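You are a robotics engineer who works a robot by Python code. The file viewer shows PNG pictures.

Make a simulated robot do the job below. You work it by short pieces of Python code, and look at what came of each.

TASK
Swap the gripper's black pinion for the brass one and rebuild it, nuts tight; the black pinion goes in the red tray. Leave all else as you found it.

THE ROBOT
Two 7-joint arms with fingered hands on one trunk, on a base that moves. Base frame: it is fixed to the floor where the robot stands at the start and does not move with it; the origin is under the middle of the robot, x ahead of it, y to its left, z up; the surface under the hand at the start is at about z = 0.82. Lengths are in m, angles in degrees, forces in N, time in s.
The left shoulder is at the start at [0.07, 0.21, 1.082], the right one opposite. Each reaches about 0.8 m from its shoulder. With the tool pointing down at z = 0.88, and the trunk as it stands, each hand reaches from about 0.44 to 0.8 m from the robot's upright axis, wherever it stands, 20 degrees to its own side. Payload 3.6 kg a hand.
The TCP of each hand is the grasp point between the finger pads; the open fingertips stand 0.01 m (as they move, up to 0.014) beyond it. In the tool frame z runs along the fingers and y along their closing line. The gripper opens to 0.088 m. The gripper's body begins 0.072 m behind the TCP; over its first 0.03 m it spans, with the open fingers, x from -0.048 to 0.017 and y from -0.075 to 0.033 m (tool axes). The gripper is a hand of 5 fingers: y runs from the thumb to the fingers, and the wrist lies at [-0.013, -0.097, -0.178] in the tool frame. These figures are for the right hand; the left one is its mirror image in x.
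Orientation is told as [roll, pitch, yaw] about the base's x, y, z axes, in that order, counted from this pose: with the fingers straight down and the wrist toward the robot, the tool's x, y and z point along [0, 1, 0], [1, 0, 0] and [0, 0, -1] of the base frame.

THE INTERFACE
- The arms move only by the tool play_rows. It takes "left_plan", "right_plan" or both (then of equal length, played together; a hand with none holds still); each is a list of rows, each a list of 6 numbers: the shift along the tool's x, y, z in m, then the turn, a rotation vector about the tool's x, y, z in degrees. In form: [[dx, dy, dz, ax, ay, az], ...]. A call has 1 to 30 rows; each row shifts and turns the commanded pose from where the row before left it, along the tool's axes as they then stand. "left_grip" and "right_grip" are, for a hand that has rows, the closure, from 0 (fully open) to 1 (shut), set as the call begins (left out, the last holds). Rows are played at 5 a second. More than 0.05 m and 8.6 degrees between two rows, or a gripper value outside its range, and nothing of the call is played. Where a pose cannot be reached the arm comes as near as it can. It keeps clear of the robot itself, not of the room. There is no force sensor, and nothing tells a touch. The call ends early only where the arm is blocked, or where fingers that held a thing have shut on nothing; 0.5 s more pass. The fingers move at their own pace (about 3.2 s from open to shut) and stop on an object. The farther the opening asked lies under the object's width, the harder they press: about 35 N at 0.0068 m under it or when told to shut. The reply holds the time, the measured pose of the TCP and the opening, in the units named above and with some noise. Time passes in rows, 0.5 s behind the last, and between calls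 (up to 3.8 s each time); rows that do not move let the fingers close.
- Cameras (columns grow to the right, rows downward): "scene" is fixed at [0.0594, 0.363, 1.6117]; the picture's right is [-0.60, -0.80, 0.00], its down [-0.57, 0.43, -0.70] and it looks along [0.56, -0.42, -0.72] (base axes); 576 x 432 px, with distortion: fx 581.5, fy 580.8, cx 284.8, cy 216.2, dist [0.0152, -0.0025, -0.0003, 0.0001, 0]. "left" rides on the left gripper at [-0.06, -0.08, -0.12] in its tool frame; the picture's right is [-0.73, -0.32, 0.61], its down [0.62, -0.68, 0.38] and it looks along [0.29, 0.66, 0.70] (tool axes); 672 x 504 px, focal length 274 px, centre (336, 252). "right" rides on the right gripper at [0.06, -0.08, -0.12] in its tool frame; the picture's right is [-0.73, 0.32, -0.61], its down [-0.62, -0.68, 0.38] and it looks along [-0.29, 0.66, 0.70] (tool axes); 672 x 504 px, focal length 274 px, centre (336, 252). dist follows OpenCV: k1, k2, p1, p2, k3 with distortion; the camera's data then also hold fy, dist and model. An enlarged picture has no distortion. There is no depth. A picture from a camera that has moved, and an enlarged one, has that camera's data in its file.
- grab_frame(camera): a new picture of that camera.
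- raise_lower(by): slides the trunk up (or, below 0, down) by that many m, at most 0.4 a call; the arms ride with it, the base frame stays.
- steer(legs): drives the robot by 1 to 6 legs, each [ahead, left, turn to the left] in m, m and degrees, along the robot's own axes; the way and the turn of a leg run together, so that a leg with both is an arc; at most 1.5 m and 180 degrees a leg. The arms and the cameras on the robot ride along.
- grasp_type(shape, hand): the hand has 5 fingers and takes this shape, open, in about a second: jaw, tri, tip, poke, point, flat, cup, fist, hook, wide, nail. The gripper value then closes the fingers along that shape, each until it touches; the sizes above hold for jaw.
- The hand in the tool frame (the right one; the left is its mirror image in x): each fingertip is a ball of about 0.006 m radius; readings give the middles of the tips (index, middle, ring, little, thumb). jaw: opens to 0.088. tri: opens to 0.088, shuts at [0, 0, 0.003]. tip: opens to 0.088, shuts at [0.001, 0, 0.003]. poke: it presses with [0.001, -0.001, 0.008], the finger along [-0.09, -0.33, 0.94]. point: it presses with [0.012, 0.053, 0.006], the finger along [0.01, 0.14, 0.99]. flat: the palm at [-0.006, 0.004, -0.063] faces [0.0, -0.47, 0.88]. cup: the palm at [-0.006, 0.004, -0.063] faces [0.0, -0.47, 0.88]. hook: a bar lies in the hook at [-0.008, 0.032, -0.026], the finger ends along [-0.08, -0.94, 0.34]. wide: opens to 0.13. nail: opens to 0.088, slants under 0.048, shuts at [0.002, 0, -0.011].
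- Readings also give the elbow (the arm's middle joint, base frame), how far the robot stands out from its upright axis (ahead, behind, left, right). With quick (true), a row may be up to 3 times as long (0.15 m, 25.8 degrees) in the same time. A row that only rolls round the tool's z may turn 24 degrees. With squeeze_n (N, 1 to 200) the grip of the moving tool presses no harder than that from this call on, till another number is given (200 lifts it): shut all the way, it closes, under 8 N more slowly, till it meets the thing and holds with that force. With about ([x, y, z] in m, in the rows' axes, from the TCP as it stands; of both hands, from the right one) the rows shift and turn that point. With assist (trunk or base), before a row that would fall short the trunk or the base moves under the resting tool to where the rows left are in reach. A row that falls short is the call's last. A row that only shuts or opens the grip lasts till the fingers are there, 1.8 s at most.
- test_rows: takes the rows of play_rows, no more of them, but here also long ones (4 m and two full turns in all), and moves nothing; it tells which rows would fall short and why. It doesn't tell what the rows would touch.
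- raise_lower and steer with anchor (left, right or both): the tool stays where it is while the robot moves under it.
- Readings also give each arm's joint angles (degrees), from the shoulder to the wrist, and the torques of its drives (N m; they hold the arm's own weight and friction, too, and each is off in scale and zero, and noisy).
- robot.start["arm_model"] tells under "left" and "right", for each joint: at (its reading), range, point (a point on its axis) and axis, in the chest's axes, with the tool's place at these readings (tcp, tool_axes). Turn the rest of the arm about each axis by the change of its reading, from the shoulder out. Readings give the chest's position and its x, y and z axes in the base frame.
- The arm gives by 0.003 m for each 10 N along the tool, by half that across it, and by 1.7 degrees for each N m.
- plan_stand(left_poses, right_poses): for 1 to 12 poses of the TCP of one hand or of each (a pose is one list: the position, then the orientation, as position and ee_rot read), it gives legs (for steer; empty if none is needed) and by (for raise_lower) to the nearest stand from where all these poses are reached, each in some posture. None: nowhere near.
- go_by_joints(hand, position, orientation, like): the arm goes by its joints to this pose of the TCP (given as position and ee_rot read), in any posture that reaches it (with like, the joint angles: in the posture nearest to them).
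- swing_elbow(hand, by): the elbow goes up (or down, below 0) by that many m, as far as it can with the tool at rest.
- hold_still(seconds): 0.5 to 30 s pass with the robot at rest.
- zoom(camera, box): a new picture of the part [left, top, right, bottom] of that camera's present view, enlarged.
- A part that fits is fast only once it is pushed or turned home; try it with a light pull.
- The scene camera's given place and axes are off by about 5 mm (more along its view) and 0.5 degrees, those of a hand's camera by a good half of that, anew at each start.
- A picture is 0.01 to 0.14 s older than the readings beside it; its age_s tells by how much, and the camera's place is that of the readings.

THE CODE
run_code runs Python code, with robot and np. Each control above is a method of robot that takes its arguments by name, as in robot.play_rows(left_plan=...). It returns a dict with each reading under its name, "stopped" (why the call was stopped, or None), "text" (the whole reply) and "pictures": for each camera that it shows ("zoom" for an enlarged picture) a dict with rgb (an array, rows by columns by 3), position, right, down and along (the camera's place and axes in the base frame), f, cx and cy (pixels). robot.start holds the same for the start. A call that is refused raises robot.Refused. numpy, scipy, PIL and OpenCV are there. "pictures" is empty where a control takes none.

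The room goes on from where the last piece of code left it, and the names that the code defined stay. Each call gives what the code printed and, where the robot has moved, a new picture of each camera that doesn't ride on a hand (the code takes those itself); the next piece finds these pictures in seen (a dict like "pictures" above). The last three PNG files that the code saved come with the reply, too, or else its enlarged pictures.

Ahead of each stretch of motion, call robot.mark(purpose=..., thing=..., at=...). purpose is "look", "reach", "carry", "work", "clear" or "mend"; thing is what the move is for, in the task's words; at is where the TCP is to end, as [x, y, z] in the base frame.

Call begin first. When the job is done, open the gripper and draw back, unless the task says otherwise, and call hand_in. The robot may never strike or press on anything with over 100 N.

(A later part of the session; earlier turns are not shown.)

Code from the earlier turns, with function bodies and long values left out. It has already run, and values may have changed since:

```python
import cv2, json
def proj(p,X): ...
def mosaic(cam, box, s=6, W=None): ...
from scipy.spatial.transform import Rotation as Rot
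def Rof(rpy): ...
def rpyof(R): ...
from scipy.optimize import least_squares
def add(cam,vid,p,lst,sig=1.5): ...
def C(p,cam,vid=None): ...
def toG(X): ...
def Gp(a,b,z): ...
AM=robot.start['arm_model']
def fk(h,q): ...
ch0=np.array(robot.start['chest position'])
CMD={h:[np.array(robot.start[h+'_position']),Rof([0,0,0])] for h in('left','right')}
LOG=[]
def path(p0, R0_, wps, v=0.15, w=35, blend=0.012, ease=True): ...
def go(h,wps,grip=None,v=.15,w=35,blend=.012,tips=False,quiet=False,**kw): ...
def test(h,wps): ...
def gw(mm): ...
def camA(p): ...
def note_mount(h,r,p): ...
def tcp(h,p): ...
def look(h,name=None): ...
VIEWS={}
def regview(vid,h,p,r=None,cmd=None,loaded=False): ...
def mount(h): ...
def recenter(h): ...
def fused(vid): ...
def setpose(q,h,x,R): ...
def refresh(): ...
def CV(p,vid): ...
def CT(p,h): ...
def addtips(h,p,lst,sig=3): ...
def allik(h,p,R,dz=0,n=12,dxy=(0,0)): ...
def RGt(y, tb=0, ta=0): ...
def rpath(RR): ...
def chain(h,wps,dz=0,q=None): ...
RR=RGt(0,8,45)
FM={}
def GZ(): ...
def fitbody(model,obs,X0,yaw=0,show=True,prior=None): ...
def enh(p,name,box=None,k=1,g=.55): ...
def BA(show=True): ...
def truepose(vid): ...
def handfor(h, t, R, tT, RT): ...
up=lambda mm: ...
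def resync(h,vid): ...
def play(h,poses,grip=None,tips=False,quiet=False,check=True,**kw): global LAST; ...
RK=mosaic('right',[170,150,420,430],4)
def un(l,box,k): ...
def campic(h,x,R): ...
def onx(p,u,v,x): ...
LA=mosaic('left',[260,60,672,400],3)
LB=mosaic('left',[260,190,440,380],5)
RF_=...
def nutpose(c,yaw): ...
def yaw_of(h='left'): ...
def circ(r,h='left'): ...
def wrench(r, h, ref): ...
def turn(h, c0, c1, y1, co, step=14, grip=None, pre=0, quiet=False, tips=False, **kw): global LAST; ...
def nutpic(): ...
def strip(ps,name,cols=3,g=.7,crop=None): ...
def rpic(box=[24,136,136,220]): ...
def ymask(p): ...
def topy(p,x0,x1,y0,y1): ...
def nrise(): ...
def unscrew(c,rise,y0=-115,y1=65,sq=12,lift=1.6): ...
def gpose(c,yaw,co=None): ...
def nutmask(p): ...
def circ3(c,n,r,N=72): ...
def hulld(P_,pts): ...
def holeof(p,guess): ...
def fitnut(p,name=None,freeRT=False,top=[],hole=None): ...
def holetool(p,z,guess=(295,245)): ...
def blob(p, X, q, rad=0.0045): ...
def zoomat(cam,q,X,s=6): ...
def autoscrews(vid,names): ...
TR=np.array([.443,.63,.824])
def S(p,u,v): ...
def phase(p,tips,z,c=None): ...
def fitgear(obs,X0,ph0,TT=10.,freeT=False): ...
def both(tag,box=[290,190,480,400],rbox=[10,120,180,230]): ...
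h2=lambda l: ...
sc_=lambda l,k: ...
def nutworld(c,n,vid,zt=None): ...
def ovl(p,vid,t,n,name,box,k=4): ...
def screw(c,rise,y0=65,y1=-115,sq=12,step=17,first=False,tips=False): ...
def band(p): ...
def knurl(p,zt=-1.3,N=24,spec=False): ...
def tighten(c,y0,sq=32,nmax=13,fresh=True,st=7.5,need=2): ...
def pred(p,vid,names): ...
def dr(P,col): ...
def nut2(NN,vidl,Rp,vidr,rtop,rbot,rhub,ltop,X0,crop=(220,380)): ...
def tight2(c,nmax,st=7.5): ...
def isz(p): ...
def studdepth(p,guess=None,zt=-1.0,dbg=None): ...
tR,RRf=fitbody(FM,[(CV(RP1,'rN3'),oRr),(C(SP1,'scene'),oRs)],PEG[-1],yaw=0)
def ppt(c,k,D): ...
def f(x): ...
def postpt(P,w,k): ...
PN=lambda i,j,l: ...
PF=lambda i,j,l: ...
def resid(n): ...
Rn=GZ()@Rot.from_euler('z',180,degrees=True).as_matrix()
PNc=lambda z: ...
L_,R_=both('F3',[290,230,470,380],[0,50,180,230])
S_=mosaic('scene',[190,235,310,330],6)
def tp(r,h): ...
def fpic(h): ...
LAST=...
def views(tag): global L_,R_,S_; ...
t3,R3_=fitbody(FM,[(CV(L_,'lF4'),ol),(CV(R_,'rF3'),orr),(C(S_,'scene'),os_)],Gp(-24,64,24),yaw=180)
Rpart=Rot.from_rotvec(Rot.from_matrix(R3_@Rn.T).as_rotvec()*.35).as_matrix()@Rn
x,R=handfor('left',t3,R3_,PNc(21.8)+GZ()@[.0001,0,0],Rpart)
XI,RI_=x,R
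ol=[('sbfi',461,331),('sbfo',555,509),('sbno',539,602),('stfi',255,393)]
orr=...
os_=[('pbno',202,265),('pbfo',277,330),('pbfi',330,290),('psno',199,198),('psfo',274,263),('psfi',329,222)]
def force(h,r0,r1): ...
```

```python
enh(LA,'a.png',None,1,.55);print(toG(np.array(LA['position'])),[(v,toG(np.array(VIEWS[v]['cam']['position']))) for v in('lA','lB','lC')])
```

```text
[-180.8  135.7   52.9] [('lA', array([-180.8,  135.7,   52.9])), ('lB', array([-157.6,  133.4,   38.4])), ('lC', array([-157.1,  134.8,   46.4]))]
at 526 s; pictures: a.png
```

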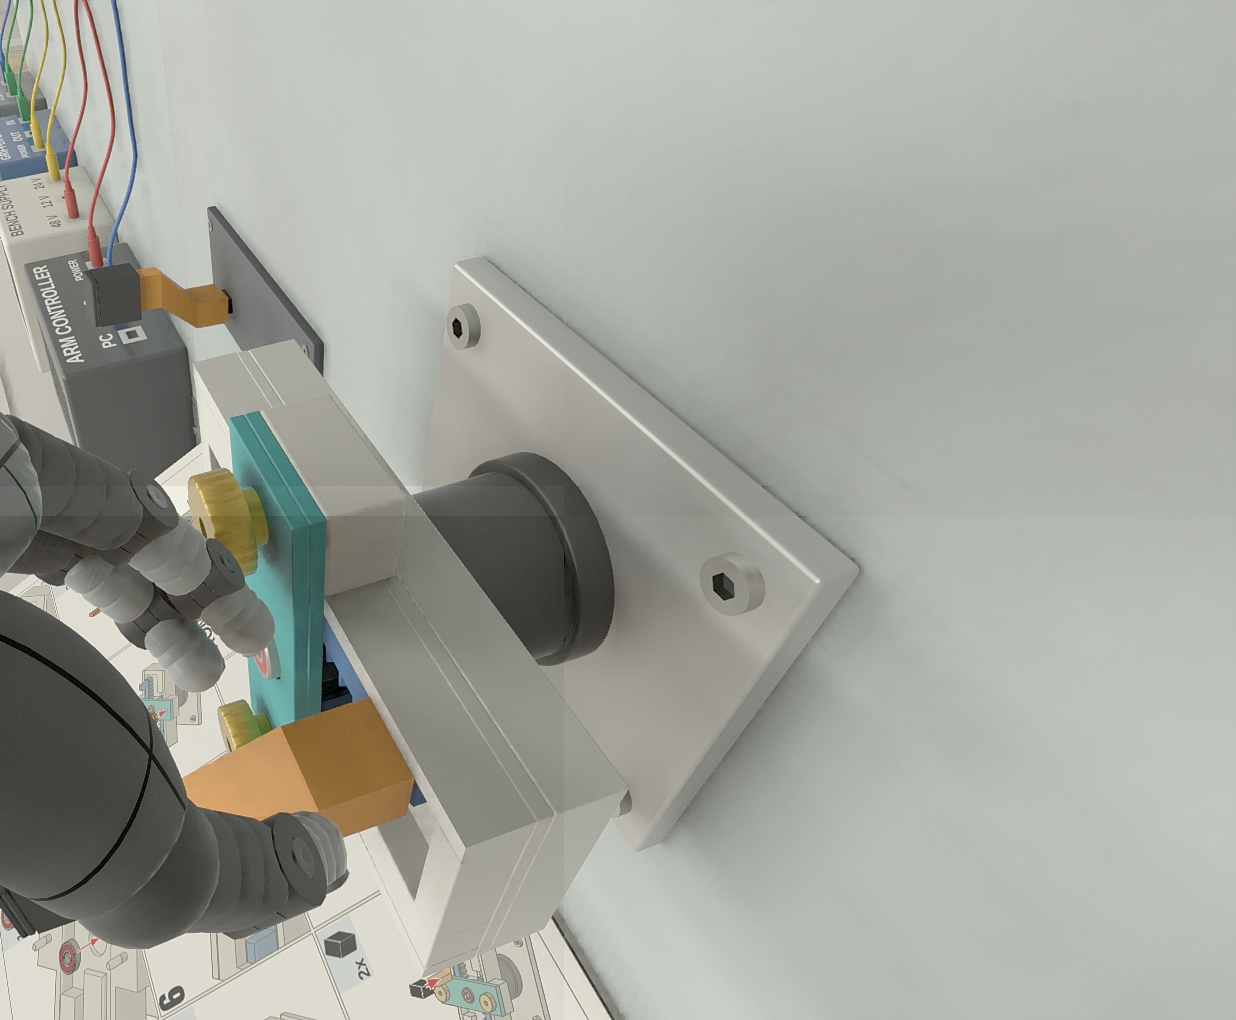

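```python
FREE0=LOG[-2][2]
XI=XI+GZ()@[.0008,0,0]
play('left',[(XI-up(z),RI_) for z in(24.7,25.9,27)],tips=True)
print(force('left',FREE0,LAST))
def fpic(h): return robot.zoom(camera=h,box=[310,262,422,346] if h=='left' else [250,262,362,346])['pictures']['zoom']
enh(fpic('left'),'a.png',None,2,.5);enh(rpic([0,95,120,185]),'b.png',None,1,.7)
```

```text
left t 527.0 G [-27.5  57.6  14.8] rot [52.1, 2.0, -81.7] err [-2.   0.9  3.4] [0.6 0.1 0. ] w 0.0089 
  tips [[-8.7, 6.2, 2.3], [6.6, 6.4, 2.2], [21.5, -3.8, -54.6], [30.8, -4.2, -59.6], [0.8, -20.0, 2.5]] 
  q [88.7, 61.0, -96.0, 137.7, 32.7, -47.9, -1.2] tq [2.92, -1.17, -0.09, 1.02, 1.65, -0.11, 0.34] elbow [0.2436, 0.462, 1.0724] chest [0.0007, -0.0004, 1.08]
[ -3.7   0.2 -13.6]
at 527 s; pictures: scene, a.png, b.png
```

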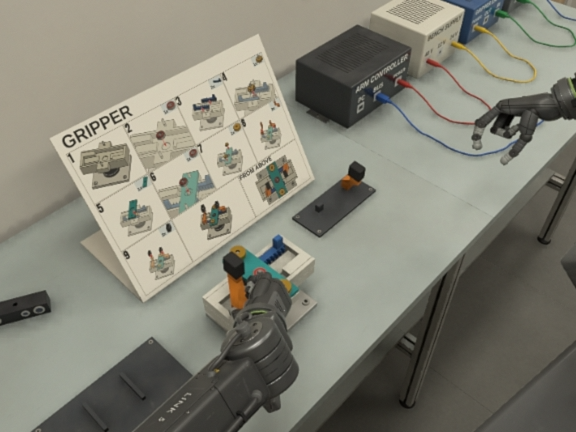

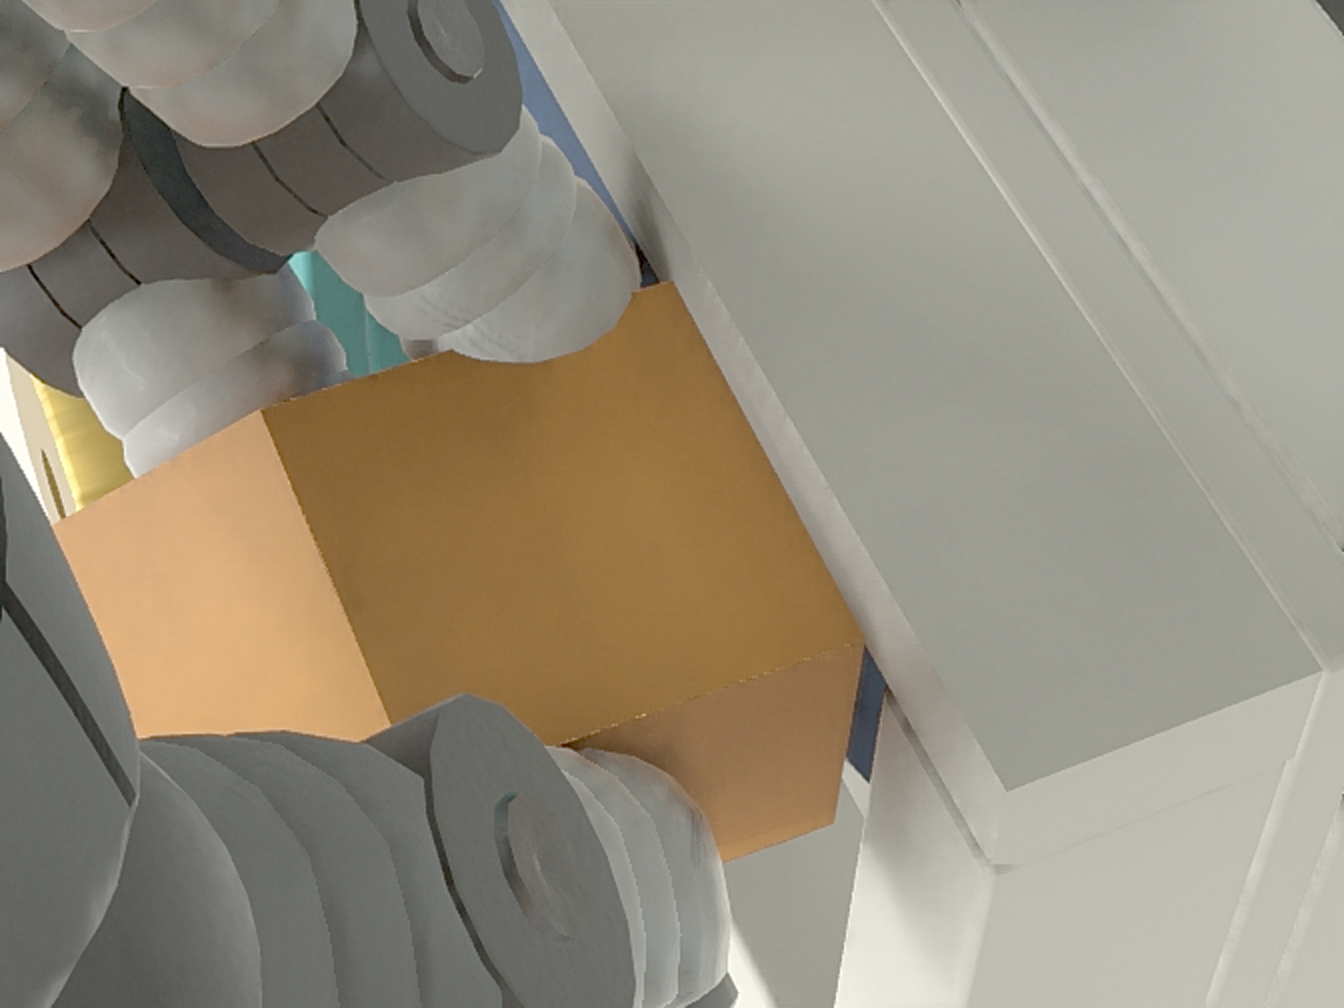

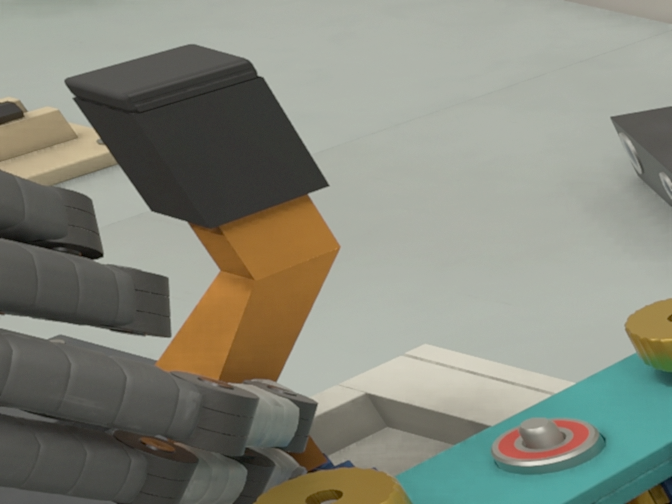

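```python
p0=fpic('left');q0=rpic([0,95,120,185])
play('left',[(XI-up(z),RI_) for z in(28,29)],quiet=True);print(force('left',FREE0,LAST),tp(LAST,'left'));p1=fpic('left');q1=rpic([0,95,120,185])
play('left',[(XI-up(z),RI_) for z in(27,24.5,22.5)],quiet=True);print(force('left',FREE0,LAST),tp(LAST,'left'));p2=fpic('left');q2=rpic([0,95,120,185])
strip([p0,p1,p2,q0,q1,q2],'s5.png',g=.55)
```

```text
[ -5.    2.6 -16.3] [[-8.7, 6.2, 2.3], [6.6, 6.4, 2.2], [0.8, -20.0, 2.5]]
[-5.9  4.1 -2. ] [[-8.7, 6.2, 2.3], [6.6, 6.4, 2.2], [-0.7, -19.8, 1.4]]
at 529 s; pictures: scene
```

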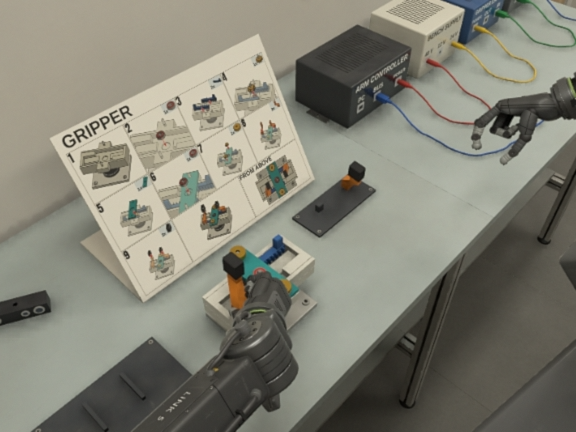

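View /workdir/runs/start0/s5.png

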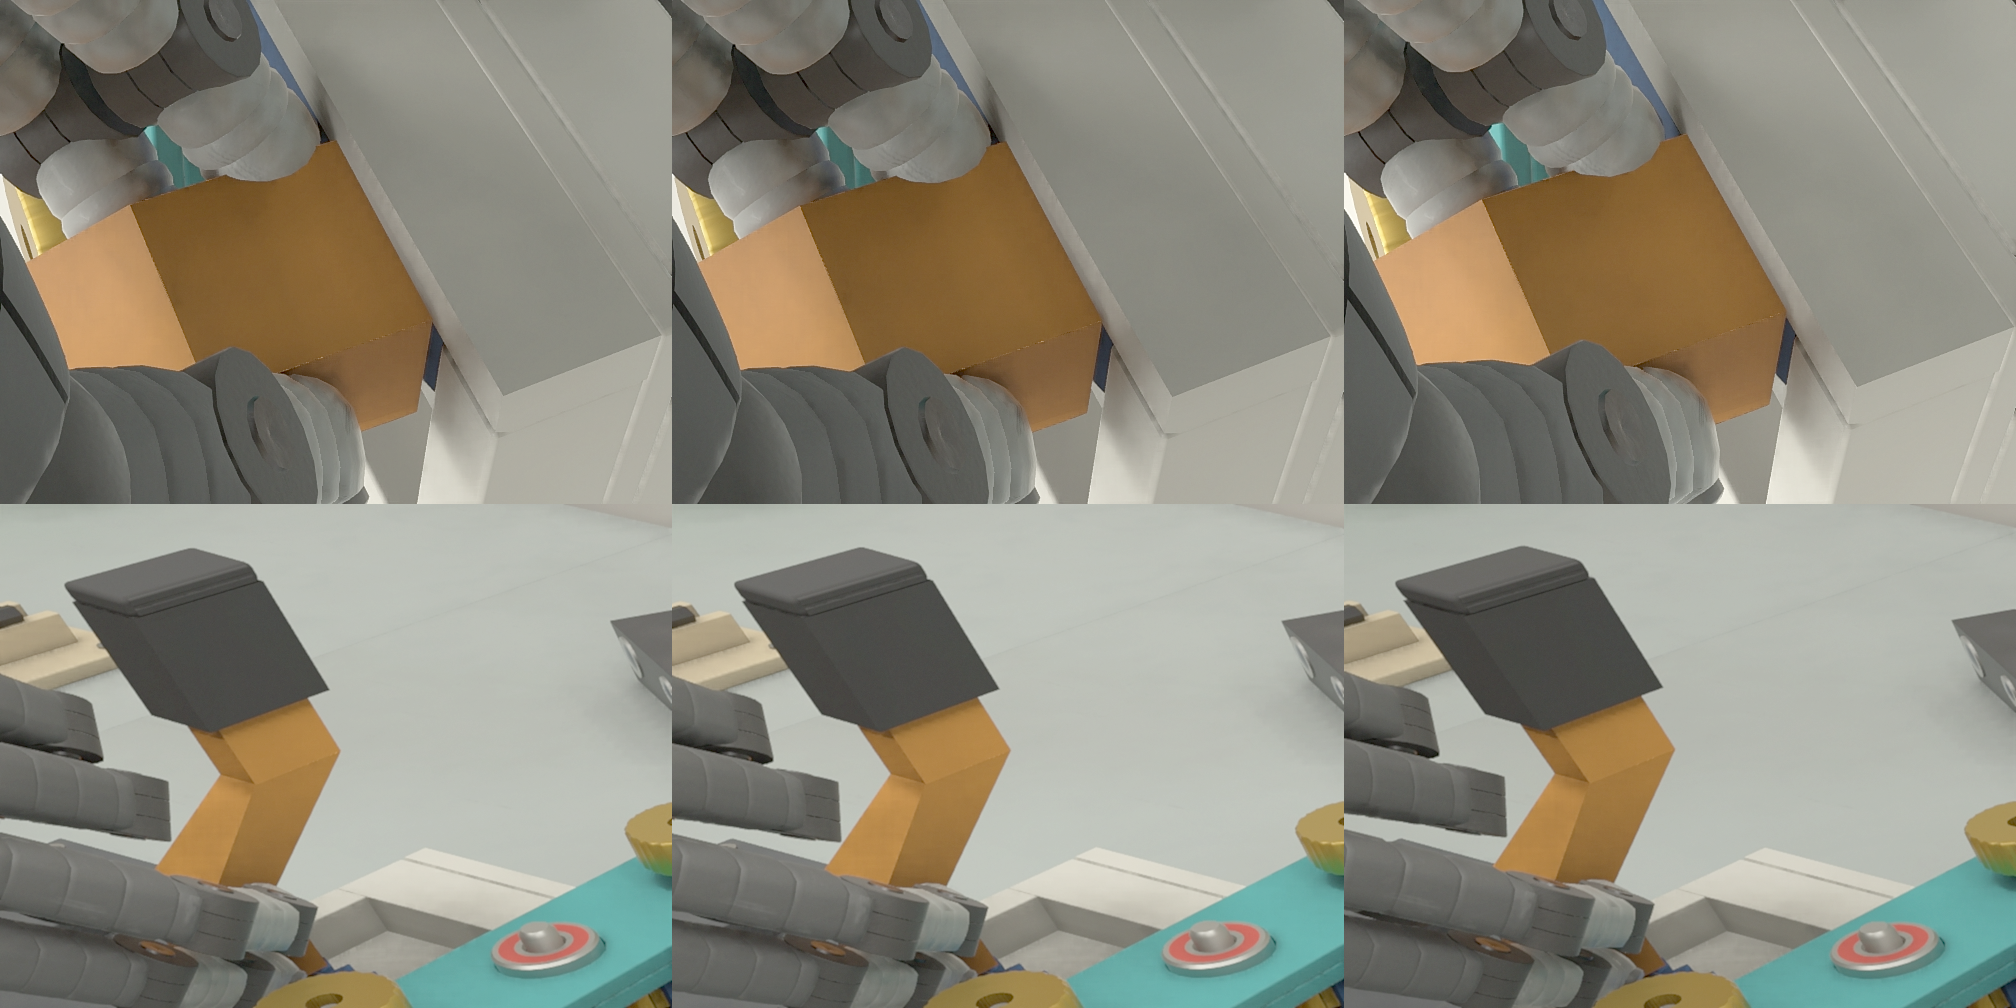

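```python
XI=XI+GZ()@[.0005,-.0004,0]
play('left',[(XI-up(z),RI_) for z in(21.6,20.7)],quiet=True);print(force('left',FREE0,LAST),tp(LAST,'left'));p3=fpic('left');q3=rpic([0,95,120,185])
strip([p2,p3,q2,q3],'s5.png',2,g=.55)
```

```text
[-2.4  1.6  1.3] [[-8.7, 6.2, 2.3], [5.9, 7.3, 1.5], [-0.7, -19.8, 1.4]]
at 529 s; pictures: scene, s5.png
```

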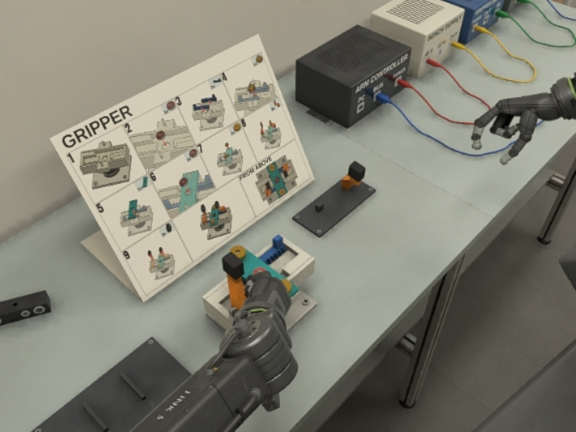

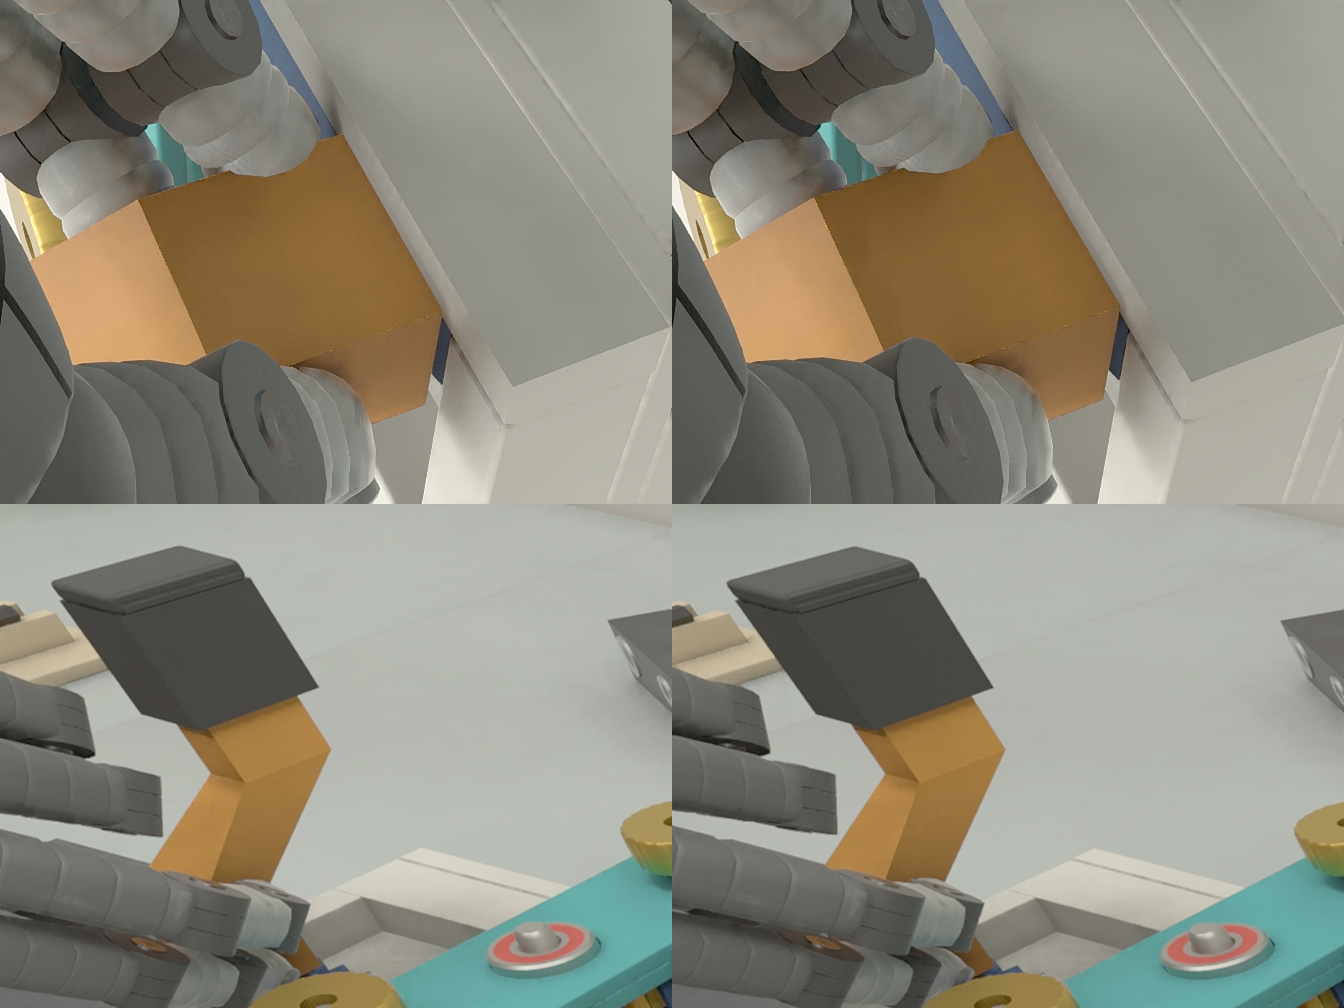

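View /workdir/runs/start0/s5.png

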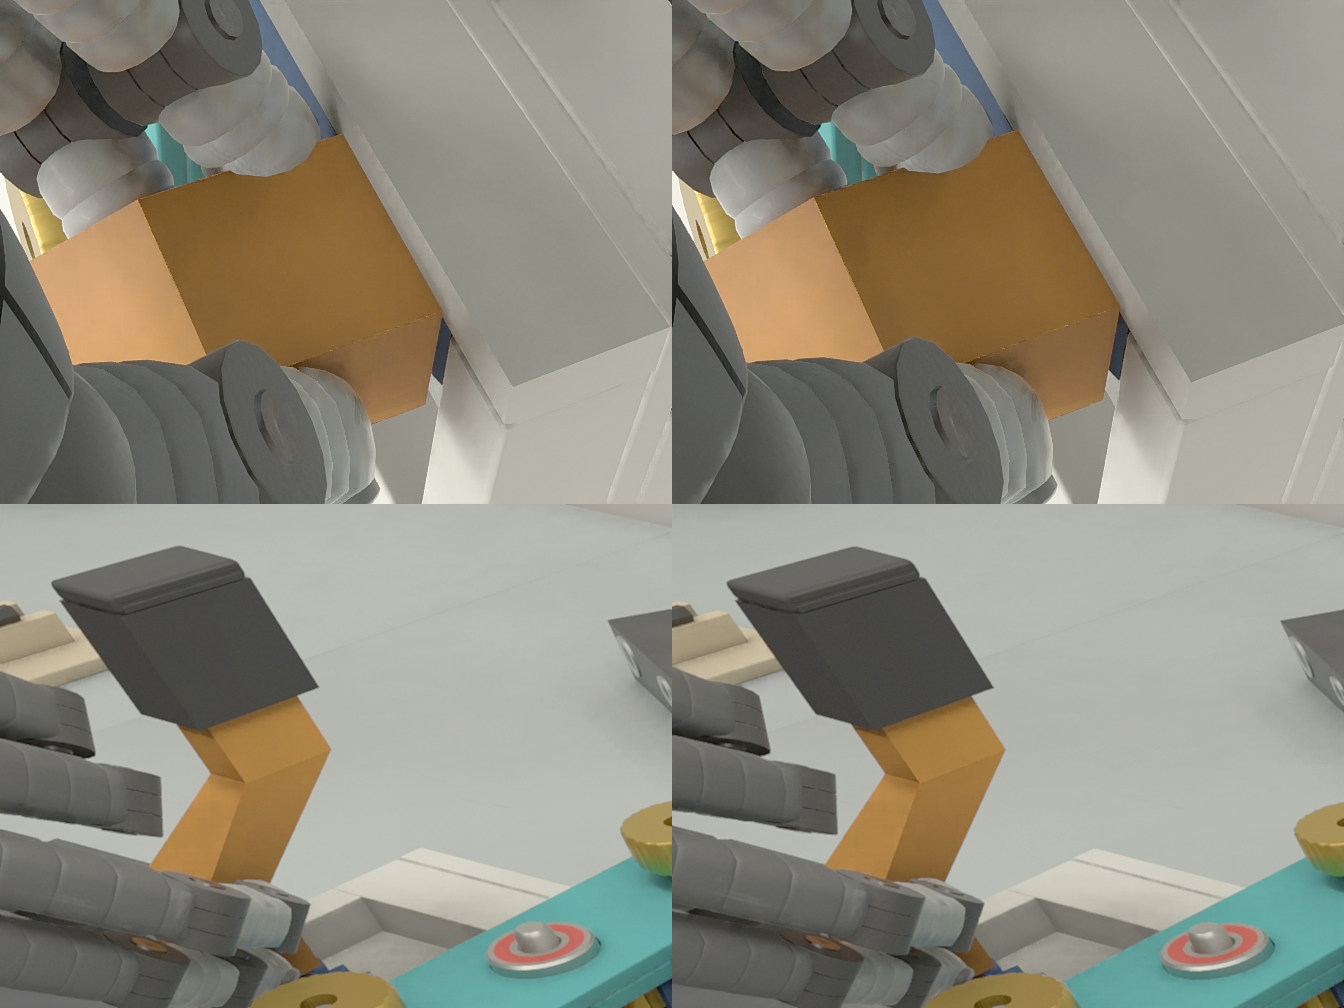

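```python
print(TR if not isinstance(TR,np.ndarray) else (toG(TR) if TR.shape==(3,) else TR))
for i in range(80,100):
    h,c,r=LOG[i]
    if toG(c[0])[1]>120 or toG(c[0])[1]<-100: print(i,h,toG(c[0]),rpyof(c[1]).round())
print(LAST['right_joint angles'],LAST['chest position'],ch0,AM['right']['range'])
for i in range(0,15):
    h,c,r=LOG[i];print(i,h,toG(c[0]),rpyof(c[1]).round(1),r[h+'_joint angles'],tp(r,h))
print(toG(truepose('rF6')[0]),toG(CMD['right'][0]),rpyof(truepose('rF6')[1]),rpyof(CMD['right'][1]))
```

```text
[ 17.1 571.9 -85.6]
80 left [ 42.6 259.4 -62.3] [0. 0. 9.]
81 left [ 43.5 258.4 -68.9] [0. 0. 9.]
82 left [ 43.5 258.4 -68.9] [0. 0. 9.]
83 left [ 43.5 258.4 -50.9] [0. 0. 9.]
94 left [ 17.  572.4 -33.6] [ 0.  0. 20.]
95 left [ 17.  572.4 -55.6] [ 0.  0. 20.]
96 left [ 17.  572.4 -55.6] [ 0.  0. 20.]
97 left [ 17.  572.4 -30.6] [ 0.  0. 20.]
98 left [-46.9 192.4 -33.4] [  0.   0. -25.]
99 left [-48.7 193.  -51.8] [  0.   0. -25.]
[36.3, 103.3, -31.7, 113.2, -48.5, 47.0, -171.9] [0.0028, -0.001, 1.0785] [2.9000e-03 6.0000e-04 1.0817e+00] [[-66.0, 170.0], [-23.0, 147.0], [-147.0, 147.0], [2.0, 144.0], [-164.0, 164.0], [-81.0, 81.0], [-172.0, 172.0]]
0 right [ -0.1 -70.4  53.6] [0.  0.  9.5] [112.5, 24.2, -105.3, 105.2, -108.2, 67.9, -102.4] [[6.8, 29.5, 2.5], [-7.1, 29.6, 2.9], [-0.2, -29.5, 2.0]]
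1 right [  2.4 -43.2  50.7] [0.  0.  9.5] [111.7, 19.4, -104.7, 102.5, -108.4, 68.7, -100.3] [[6.4, 25.8, 3.3], [-6.9, 26.2, 4.2], [-0.9, -26.7, 2.1]]
2 right [  2.5 -43.3  51.4] [0.  0.  9.5] [112.0, 19.5, -104.6, 102.9, -108.4, 68.9, -100.1] [[7.7, 9.9, 3.1], [-8.0, 13.0, 3.4], [-0.7, -16.5, 1.5]]
3 right [  2.5 -43.3  62.9] [0.  0.  9.5] [112.6, 19.6, -104.1, 102.7, -107.3, 69.5, -101.0] [[7.6, 2.3, 1.2], [-8.0, 15.5, 4.8], [0.4, -9.6, 1.4]]
4 right [  2.5 -44.2  54.9] [0.  0.  9.5] [112.2, 19.8, -104.2, 102.8, -107.8, 69.2, -100.6] [[6.0, 31.5, 4.3], [-6.4, 30.7, 4.8], [-0.2, -31.8, 2.7]]
5 right [ 26.1 -61.2  12.2] [45.3 -5.6  3.8] [86.5, 41.7, -95.0, 109.0, -133.8, 32.2, -79.0] [[6.6, 24.5, 3.1], [-6.6, 23.7, 2.9], [0.1, -25.1, 2.0]]
6 right [ 26.5 -60.3  11. ] [45.3 -5.6  3.8] [86.2, 41.4, -94.8, 108.8, -134.4, 32.4, -78.7] [[9.2, 8.0, 2.9], [-6.4, 10.3, 3.9], [0.2, -13.8, 2.4]]
7 right [ 26.5 -60.3  20.9] [45.3 -5.6  3.8] [87.5, 41.7, -94.8, 109.2, -132.4, 32.7, -79.5] [[8.3, 7.6, 2.8], [-7.6, 7.3, 3.7], [-1.0, -14.6, 2.2]]
8 right [ 26.5 -60.3  34.9] [45.3 -5.6  3.8] [89.4, 41.8, -94.6, 109.5, -129.9, 33.6, -80.4] [[6.9, 7.0, 2.1], [-6.1, 8.1, 3.4], [-0.5, -16.2, 3.2]]
9 right [  82.8 -323.1  -45.1] [45.3 -5.6  3.8] [48.2, 42.7, -34.3, 69.9, -87.3, 52.5, -171.2] [[6.0, 7.4, 3.3], [-6.9, 8.0, 2.8], [1.4, -15.8, 3.0]]
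10 right [  84.1 -323.3  -73.2] [45.3 -5.6  3.8] [45.6, 41.1, -31.5, 69.2, -89.2, 52.2, -172.0] [[4.6, 10.6, 4.6], [-12.2, 6.6, 2.8], [1.6, -13.1, 2.2]]
11 right [  84.1 -323.3  -44.2] [45.3 -5.6  3.8] [47.7, 42.6, -31.8, 71.2, -89.5, 54.3, -169.0] [[6.7, 8.7, 4.0], [-6.2, 9.1, 3.5], [-0.2, -15.8, 3.1]]
12 right [  83.2 -324.   -53. ] [44.5  0.1  2.9] [49.9, 41.0, -34.3, 67.1, -91.1, 56.9, -167.1] [[6.7, 8.7, 4.0], [-7.3, 8.6, 4.2], [-0.2, -15.8, 3.1]]
13 right [  83.5 -323.   -71.3] [45.4 -0.6  3.9] [48.6, 39.5, -33.6, 64.4, -89.1, 55.9, -171.8] [[7.0, 7.4, 2.9], [-8.5, 7.9, 3.8], [-0.2, -15.8, 3.1]]
14 right [  83.5 -323.   -67.3] [45.4 -0.6  3.9] [48.8, 39.7, -33.7, 64.6, -89.2, 56.2, -171.4] [[7.0, 23.9, 4.0], [-7.6, 23.5, 4.7], [-0.2, -24.0, 3.2]]
[-149.3 -379.8  103.3] [-148.7 -380.2  103.2] [35.09742371 -2.27428955  7.35686155] [35.03692717 -2.45708646  7.7047142 ]
at 529 s; pictures: none, as the robot has not moved
```

```python
Dr=RRf@GZ().T
gr=(tR+Dr@GZ()@np.array([3,-2,14.7])/1e3,Dr@RR);print(toG(gr[0]),rpyof(gr[1]).round(1))
pre=(gr[0]-gr[1][:,2]*.028,gr[1])
test('right',[(gr[0]-gr[1][:,2]*.08,gr[1]),pre,gr,(gr[0]+up(30),gr[1]),(Gp(70,-250,50),RR),(Gp(28,-66,45),RR),(Gp(28,-66,10),RR)])
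def swivel(h,p,R,q0,idx=2,vals=range(-10,-120,-12),dz=0):
    lo,hi=np.array(AM[h]['range']).T;q=np.array(q0,float);pp=np.array(p)-np.array(LAST['chest position'])-[0,0,dz]
    for v in vals:
        def f(q):
            x,Rq,_,_=fk(h,q);return np.r_[(x-pp)*100,cv2.Rodrigues(Rq@R.T)[0].ravel()*20,(q[idx]-v)*.1]
        s=least_squares(f,q);q=s.x;print(q.round(),round(np.linalg.norm(s.fun),2),'elbow',(fk(h,q)[2][3]+LAST['chest position']).round(3))
swivel('right',*gr,[48,40,-33,65,-89,56,-171])
for P,rp in[((-70,190,95),[20,0,-50]),((-50,230,80),[0,0,-40])]:
    xx,RR_=Gp(*P),Rof(rp);q=setpose(dict(VIEWS['lF6']['cam']),'left',xx,RR_)
    print(P,[proj(q,X).round().tolist() for X in(Gp(24,-64,10),Gp(0,-52,90),Gp(-24,64,10),TR)])
    test('left',[(CMD['left'][0]-RI_[:,2]*.022,RI_),(Gp(-62,90,62),Rof([38,0,-72])),(xx,RR_)])
```

```text
[  81.9 -320.9  -63.3] [ 39.5 -11.9   4.9]
right hand would fall short: row 1, 2, 3 (row 1: joint 7 at its end (1 is at the shoulder); short by 0.024 m and 1.0 degrees; another posture of the arm reaches the last pose; with assist the robot looks for a place from which the rows are in reach)
right fingertips at the last pose, as now bent (base frame): [[0.583, 0.011, 0.924], [0.584, 0.001, 0.914], [0.555, -0.046, 0.936], [0.554, -0.058, 0.933], [0.535, 0.002, 0.915]]
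[  38.   30.  -10.   73. -109.   61. -179.] 0.0 elbow [ 0.259 -0.359  0.884]
[  40.   37.  -22.   73.  -99.   53. -177.] 0.0 elbow [ 0.254 -0.387  0.904]
[  44.   43.  -34.   73.  -91.   46. -176.] 0.0 elbow [ 0.253 -0.408  0.927]
[  50.   47.  -46.   73.  -82.   40. -177.] 0.0 elbow [ 0.254 -0.423  0.95 ]
[  56.   50.  -58.   73.  -74.   35. -179.] 0.0 elbow [ 0.257 -0.433  0.972]
[  63.   52.  -70.   73.  -65.   30. -182.] 0.0 elbow [ 0.26  -0.439  0.993]
[  70.   54.  -82.   73.  -54.   26. -187.] 0.0 elbow [ 0.265 -0.442  1.013]
[  77.   54.  -94.   73.  -41.   23. -194.] 0.0 elbow [ 0.27  -0.442  1.032]
[  85.   53. -106.   73.  -26.   20. -205.] 0.0 elbow [ 0.276 -0.44   1.052]
[  92.   51. -118.   73.   -6.   19. -219.] 0.0 elbow [ 0.282 -0.435  1.071]
(-70, 190, 95) [[344.0, 115.0], [297.0, 76.0], [379.0, 186.0], [493.0, 847.0]]
every row is in reach
left fingertips at the last pose, as now bent (base frame): [[0.416, 0.229, 0.997], [0.427, 0.238, 1.004], [0.416, 0.243, 1.062], [0.421, 0.249, 1.069], [0.405, 0.255, 1.001]]
(-50, 230, 80) [[382.0, 80.0], [361.0, 11.0], [402.0, 154.0], [305.0, 799.0]]
every row is in reach
left fingertips at the last pose, as now bent (base frame): [[0.431, 0.271, 0.985], [0.44, 0.282, 0.986], [0.441, 0.301, 1.043], [0.447, 0.309, 1.047], [0.415, 0.294, 0.986]]
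at 529 s; pictures: scene
```

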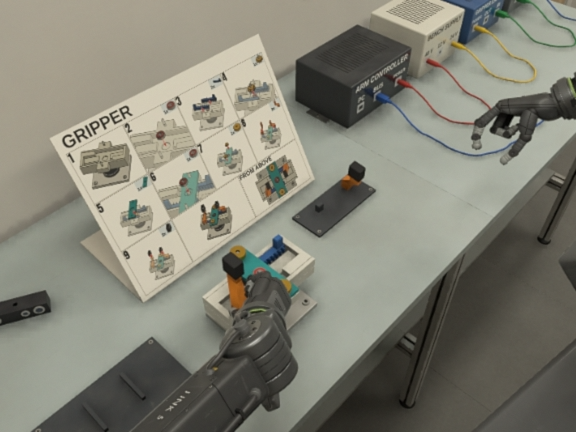

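```python
def bestq7(h,p,R,dz=0,q0=[44,43,-34,73,-91,46,-176]):
    pp=np.array(p)-np.array(LAST['chest position'])-[0,0,dz];best=None;q=np.array(q0,float)
    for v in(-20,-35,-50,-70,-90):
        def f(q):
            x,Rq,_,_=fk(h,q);return np.r_[(x-pp)*100,cv2.Rodrigues(Rq@R.T)[0].ravel()*20,(q[2]-v)*.1]
        q=least_squares(f,q).x
        if best is None or q[6]>best[6]: best=q
    return best.round()
for dz in(0,-.06,-.1):
  for y,tb,ta in[(0,8,45),(0,0,45),(0,8,35),(0,8,55),(0,0,35),(0,15,45)]:
    R=Dr@RGt(y,tb,ta);print(dz,(y,tb,ta),bestq7('right',gr[0],R,dz),bestq7('right',gr[0]-R[:,2]*.06,R,dz)[6],bestq7('right',gr[0]+up(40),R,dz)[6])
```

```text
0 (0, 8, 45) [  45.   43.  -35.   73.  -90.   46. -176.] -177.0 -171.0
0 (0, 0, 45) [  50.   40.  -35.   65.  -89.   57. -180.] -181.0 -175.0
0 (0, 8, 35) [  64.   53.  -70.   79.  -87.   31. -166.] -167.0 -162.0
0 (0, 8, 55) [  40.   35.  -20.   67.  -88.   54. -182.] -183.0 -176.0
0 (0, 0, 35) [  57.   45.  -50.   72.  -93.   50. -172.] -173.0 -168.0
0 (0, 15, 45) [  40.   45.  -35.   79.  -93.   36. -172.] -173.0 -166.0
-0.06 (0, 8, 45) [  50.   45.  -35.   77.  -92.   50. -168.] -170.0 -164.0
-0.06 (0, 0, 45) [  55.   42.  -35.   69.  -91.   62. -173.] -175.0 -169.0
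-0.06 (0, 8, 35) [  71.   55.  -70.   82.  -88.   37. -161.] -163.0 -158.0
-0.06 (0, 8, 55) [  44.   38.  -20.   72.  -91.   58. -173.] -175.0 -168.0
-0.06 (0, 0, 35) [  63.   47.  -50.   74.  -94.   56. -167.] -169.0 -165.0
-0.06 (0, 15, 45) [  54.   54.  -50.   83.  -88.   33. -163.] -165.0 -158.0
-0.1 (0, 8, 45) [  54.   46.  -35.   79.  -93.   54. -164.] -167.0 -161.0
-0.1 (0, 0, 45) [  60.   42.  -35.   70.  -91.   65. -169.] -173.0 -167.0
-0.1 (0, 8, 35) [  75.   55.  -70.   83.  -88.   41. -158.] -161.0 -157.0
-0.1 (0, 8, 55) [  48.   39.  -20.   74.  -92.   61. -168.] -171.0 -164.0
-0.1 (0, 0, 35) [  67.   47.  -50.   75.  -93.   60. -165.] -167.0 -163.0
-0.1 (0, 15, 45) [  58.   55.  -50.   85.  -89.   37. -158.] -161.0 -155.0
at 529 s; pictures: none, as the robot has not moved
```

```python
for tb,ta in[(8,38),(8,35),(10,37),(12,38)]:
    RRn=RGt(0,tb,ta);g_=(tR+Dr@GZ()@np.array([3,-1.7,14.5])/1e3,Dr@RRn)
    wp=[(g_[0]-g_[1][:,2]*.07+GZ()@[-.005,-.012,0],g_[1]),(g_[0]-g_[1][:,2]*.028,g_[1]),g_,(g_[0]-up(5),g_[1]),(g_[0]+up(30),g_[1]),(Gp(70,-250,50),RRn),(Gp(28,-66,45),RRn),(Gp(28,-66,8),RRn)]
    print(tb,ta,bestq7('right',*g_));test('right',wp)
enh(RF_,'a.png',None,1,.6);enh(RK,'b.png',None,1,.6)
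```

```text
8 38 [  52.   49.  -50.   77.  -92.   39. -170.]
every row is in reach
right fingertips at the last pose, as now bent (base frame): [[0.582, 0.011, 0.921], [0.584, 0.0, 0.912], [0.554, -0.044, 0.939], [0.554, -0.055, 0.938], [0.535, 0.002, 0.912]]
8 35 [  64.   53.  -70.   79.  -87.   31. -166.]
every row is in reach
right fingertips at the last pose, as now bent (base frame): [[0.583, 0.011, 0.921], [0.584, 0.0, 0.913], [0.554, -0.043, 0.942], [0.554, -0.054, 0.941], [0.535, 0.001, 0.912]]
10 37 [  63.   54.  -70.   79.  -85.   27. -167.]
every row is in reach
right fingertips at the last pose, as now bent (base frame): [[0.583, 0.011, 0.922], [0.584, 0.0, 0.913], [0.552, -0.044, 0.94], [0.552, -0.055, 0.939], [0.535, 0.002, 0.911]]
12 38 [  50.   50.  -50.   80.  -95.   33. -166.]
every row is in reach
right fingertips at the last pose, as now bent (base frame): [[0.583, 0.01, 0.922], [0.584, -0.001, 0.914], [0.551, -0.044, 0.939], [0.55, -0.055, 0.937], [0.535, 0.003, 0.911]]
Traceback (most recent call last):
  File "code157", line 5, in <module>
    enh(RF_,'a.png',None,1,.6);enh(RK,'b.png',None,1,.6)
    ~~~^^^^^^^^^^^^^^^^^^^^^^^
  File "code31", line 9, in enh
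    im=p['rgb']
       ~^^^^^^^
IndexError: only integers, slices (`:`), ellipsis (`...`), numpy.newaxis (`None`) and integer or boolean arrays are valid indices
at 529 s; pictures: scene
```

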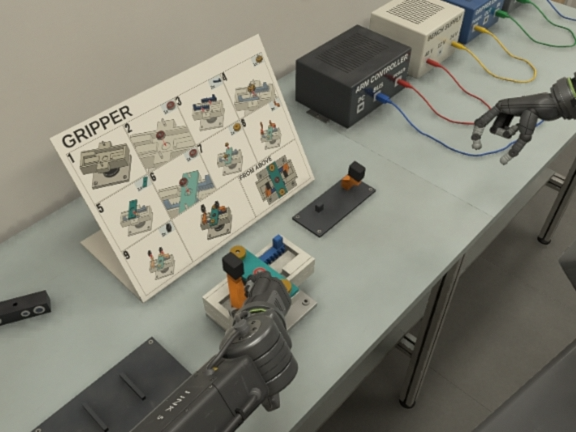

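```python
LREST=(Gp(-70,200,90),Rof([15,0,-48]))
robot.mark(purpose='clear',thing='left finger',at=LREST[0].tolist())
play('left',[(XI-up(21.5),RI_)]*3,grip=gw(35),quiet=True,squeeze_n=200)
print(tp(LAST,'left'))
go('left',[(CMD['left'][0]-RI_[:,2]*.022+GZ()@[0,.004,0],RI_),(Gp(-62,92,62),Rof([38,0,-72])),LREST],v=.13,w=35,blend=.006,tips=True)
RRn=RGt(0,5,35);gr=(tR+Dr@GZ()@np.array([3,-2.2,14])/1e3,Dr@RRn)
wp=[(gr[0]+gr[1]@[-.016,-.004,-.07],gr[1]),(gr[0]+gr[1]@[-.008,0,-.028],gr[1])]
test('right',wp+[gr,(gr[0]-up(4),gr[1])])
S_=mosaic('scene',[190,225,330,345],6);enh(S_,'c.png',None,1.5,.7)
```

```text
[[-6.3, 23.0, 3.3], [8.8, 24.1, 2.8], [0.3, -25.2, 2.4]]
left t 534.5 G [-70.6 200.3  87.9] rot [15.0, 0.0, -48.0] err [-0.6  0.3 -2.1] [-0.  0.  0.] w 0.0359 
  tips [[-6.3, 23.0, 3.3], [8.8, 24.1, 2.8], [20.8, -6.3, -46.1], [30.7, -6.9, -51.8], [0.3, -25.2, 2.4]] 
  q [104.6, 82.5, -84.4, 134.5, 88.8, -66.8, 2.4] tq [6.08, -2.53, 4.99, -1.61, -0.25, 0.57, 0.03] elbow [0.135, 0.5149, 1.1011] chest [0.0017, 0.0, 1.0823]
right hand would fall short: row 1 (row 1: joint 7 at its end (1 is at the shoulder); short by 0.003 m and 0.0 degrees; another posture of the arm reaches the last pose; with assist the robot looks for a place from which the rows are in reach)
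right fingertips at the last pose, as now bent (base frame): [[0.675, -0.231, 0.845], [0.678, -0.243, 0.839], [0.646, -0.284, 0.87], [0.647, -0.296, 0.87], [0.628, -0.244, 0.834]]
at 534 s; pictures: scene, c.png
```

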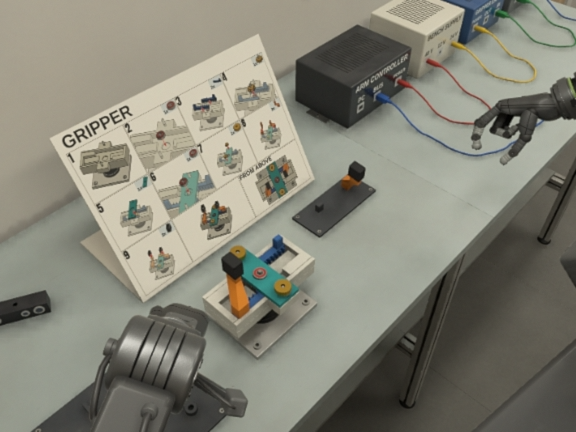

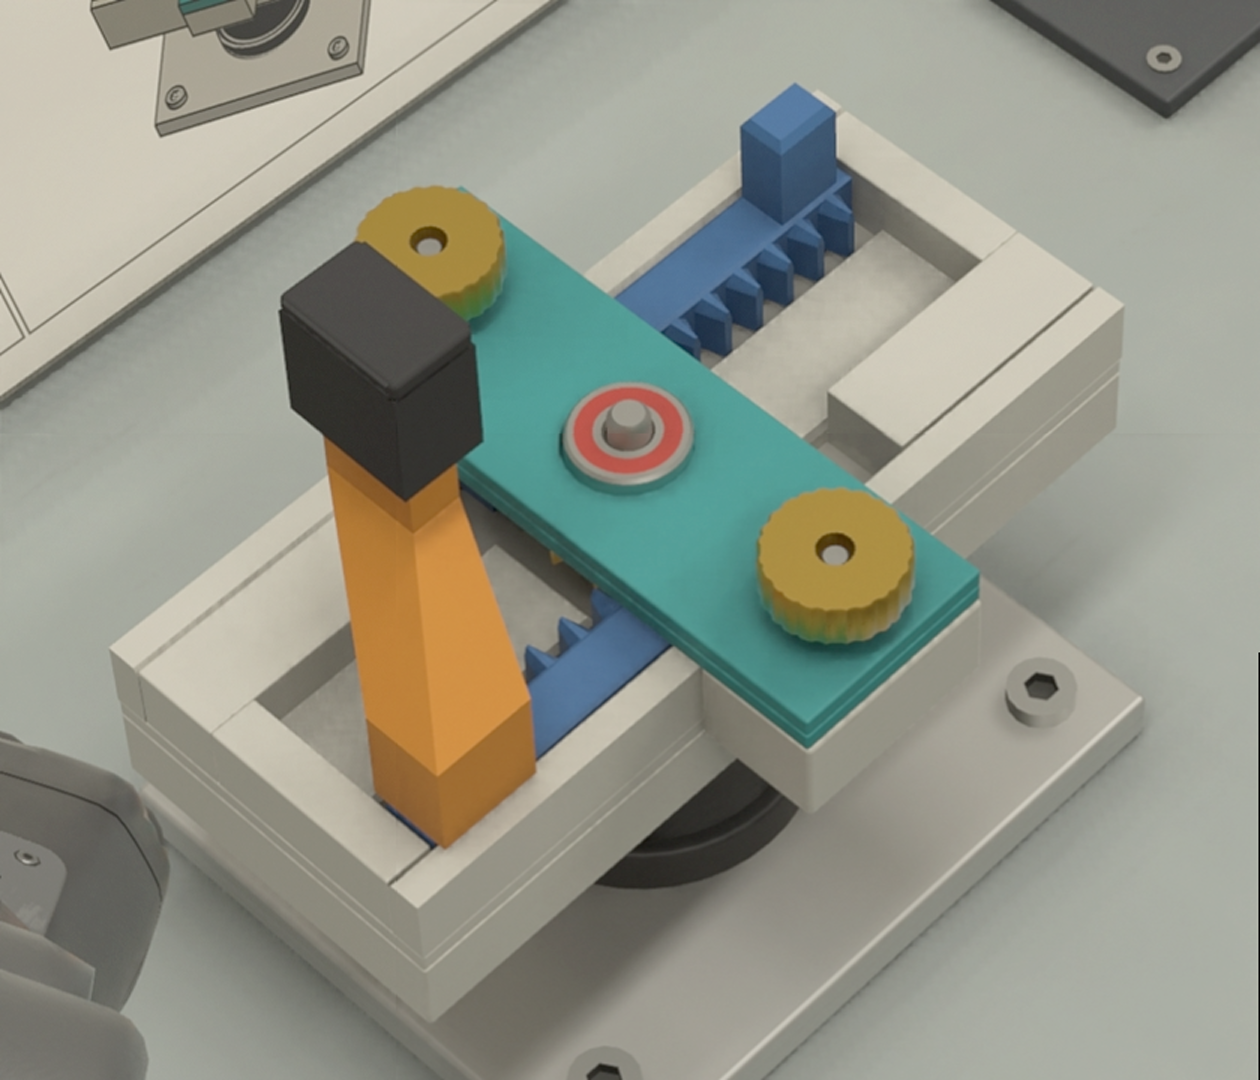

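```python
RRn=RGt(0,7,35);gr=(tR+Dr@GZ()@np.array([3,-2.2,14])/1e3,Dr@RRn)
wp=[(gr[0]+gr[1]@[-.016,-.004,-.07],Dr@RGt(0,12,33)),(gr[0]+gr[1]@[-.008,0,-.028],Dr@RGt(0,8,34.5))]
ps=path(*CMD['right'],wp,.16,35,.012)
test('right',ps+[gr,(gr[0]-up(4),gr[1])])
robot.mark(purpose='reach',thing='right finger',at=gr[0].tolist())
play('right',ps,tips=True)
p=look('right');regview('rG1','right',p);R_=mosaic('right',[200,190,420,390],6);enh(R_,'r.png',None,1,.6)
S_=mosaic('scene',[300,130,410,220],6);enh(S_,'c.png',None,1.5,.7)
q=CV(R_,'rG1');print({k:proj(q,tR+RRf@np.array(v)/1e3).round().tolist() for k,v in FM.items()});pred(R_,'rG1',[('rs',i,j) for i in(1,-1) for j in(1,-1)])
```

```text
every row is in reach
right fingertips at the last pose, as now bent (base frame): [[0.675, -0.232, 0.846], [0.678, -0.244, 0.839], [0.645, -0.284, 0.869], [0.645, -0.296, 0.869], [0.628, -0.243, 0.833]]
right t 537.0 G [  73.6 -342.6  -45.1] rot [28.8, -12.8, 5.8] err [-3.1 -1.  -1.2] [-0.1 -0.  -0.3] w 0.0345 
  tips [[7.0, 23.9, 4.0], [-7.6, 23.5, 4.7], [-20.2, -5.5, -46.1], [-31.3, -7.3, -52.2], [-0.2, -24.0, 3.2]] 
  q [46.9, 47.9, -36.8, 79.9, -101.0, 47.5, -169.2] tq [13.77, 3.69, 5.88, 2.56, 0.17, -0.57, -0.14] elbow [0.2449, -0.4275, 0.9505] chest [0.0024, 0.0001, 1.0811]
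  cam-tcp [  74.9 -342.7  -45. ] [ 28.81 -12.68   5.73] mount [  59.3  -77.7 -120. ]
{'sbno': [617.0, 856.0], 'stno': [625.0, 743.0], 'nbno': [313.0, 755.0], 'pbno': [320.0, 684.0], 'psno': [288.0, 438.0], 'sbni': [436.0, 805.0], 'stni': [430.0, 690.0], 'nbni': [191.0, 721.0], 'pbni': [101.0, 624.0], 'psni': [35.0, 372.0], 'sbfo': [662.0, 737.0], 'stfo': [673.0, 623.0], 'nbfo': [418.0, 570.0], 'pbfo': [464.0, 438.0], 'psfo': [457.0, 200.0], 'sbfi': [492.0, 691.0], 'stfi': [490.0, 575.0], 'nbfi': [308.0, 541.0], 'pbfi': [275.0, 390.0], 'psfi': [243.0, 148.0]}
('rs', 1, 1) [-386.  344.]; ('rs', 1, -1) [801. 762.]; ('rs', -1, 1) [-836.  645.]; ('rs', -1, -1) [ 674. 1189.];
at 537 s; pictures: scene, r.png, c.png
```

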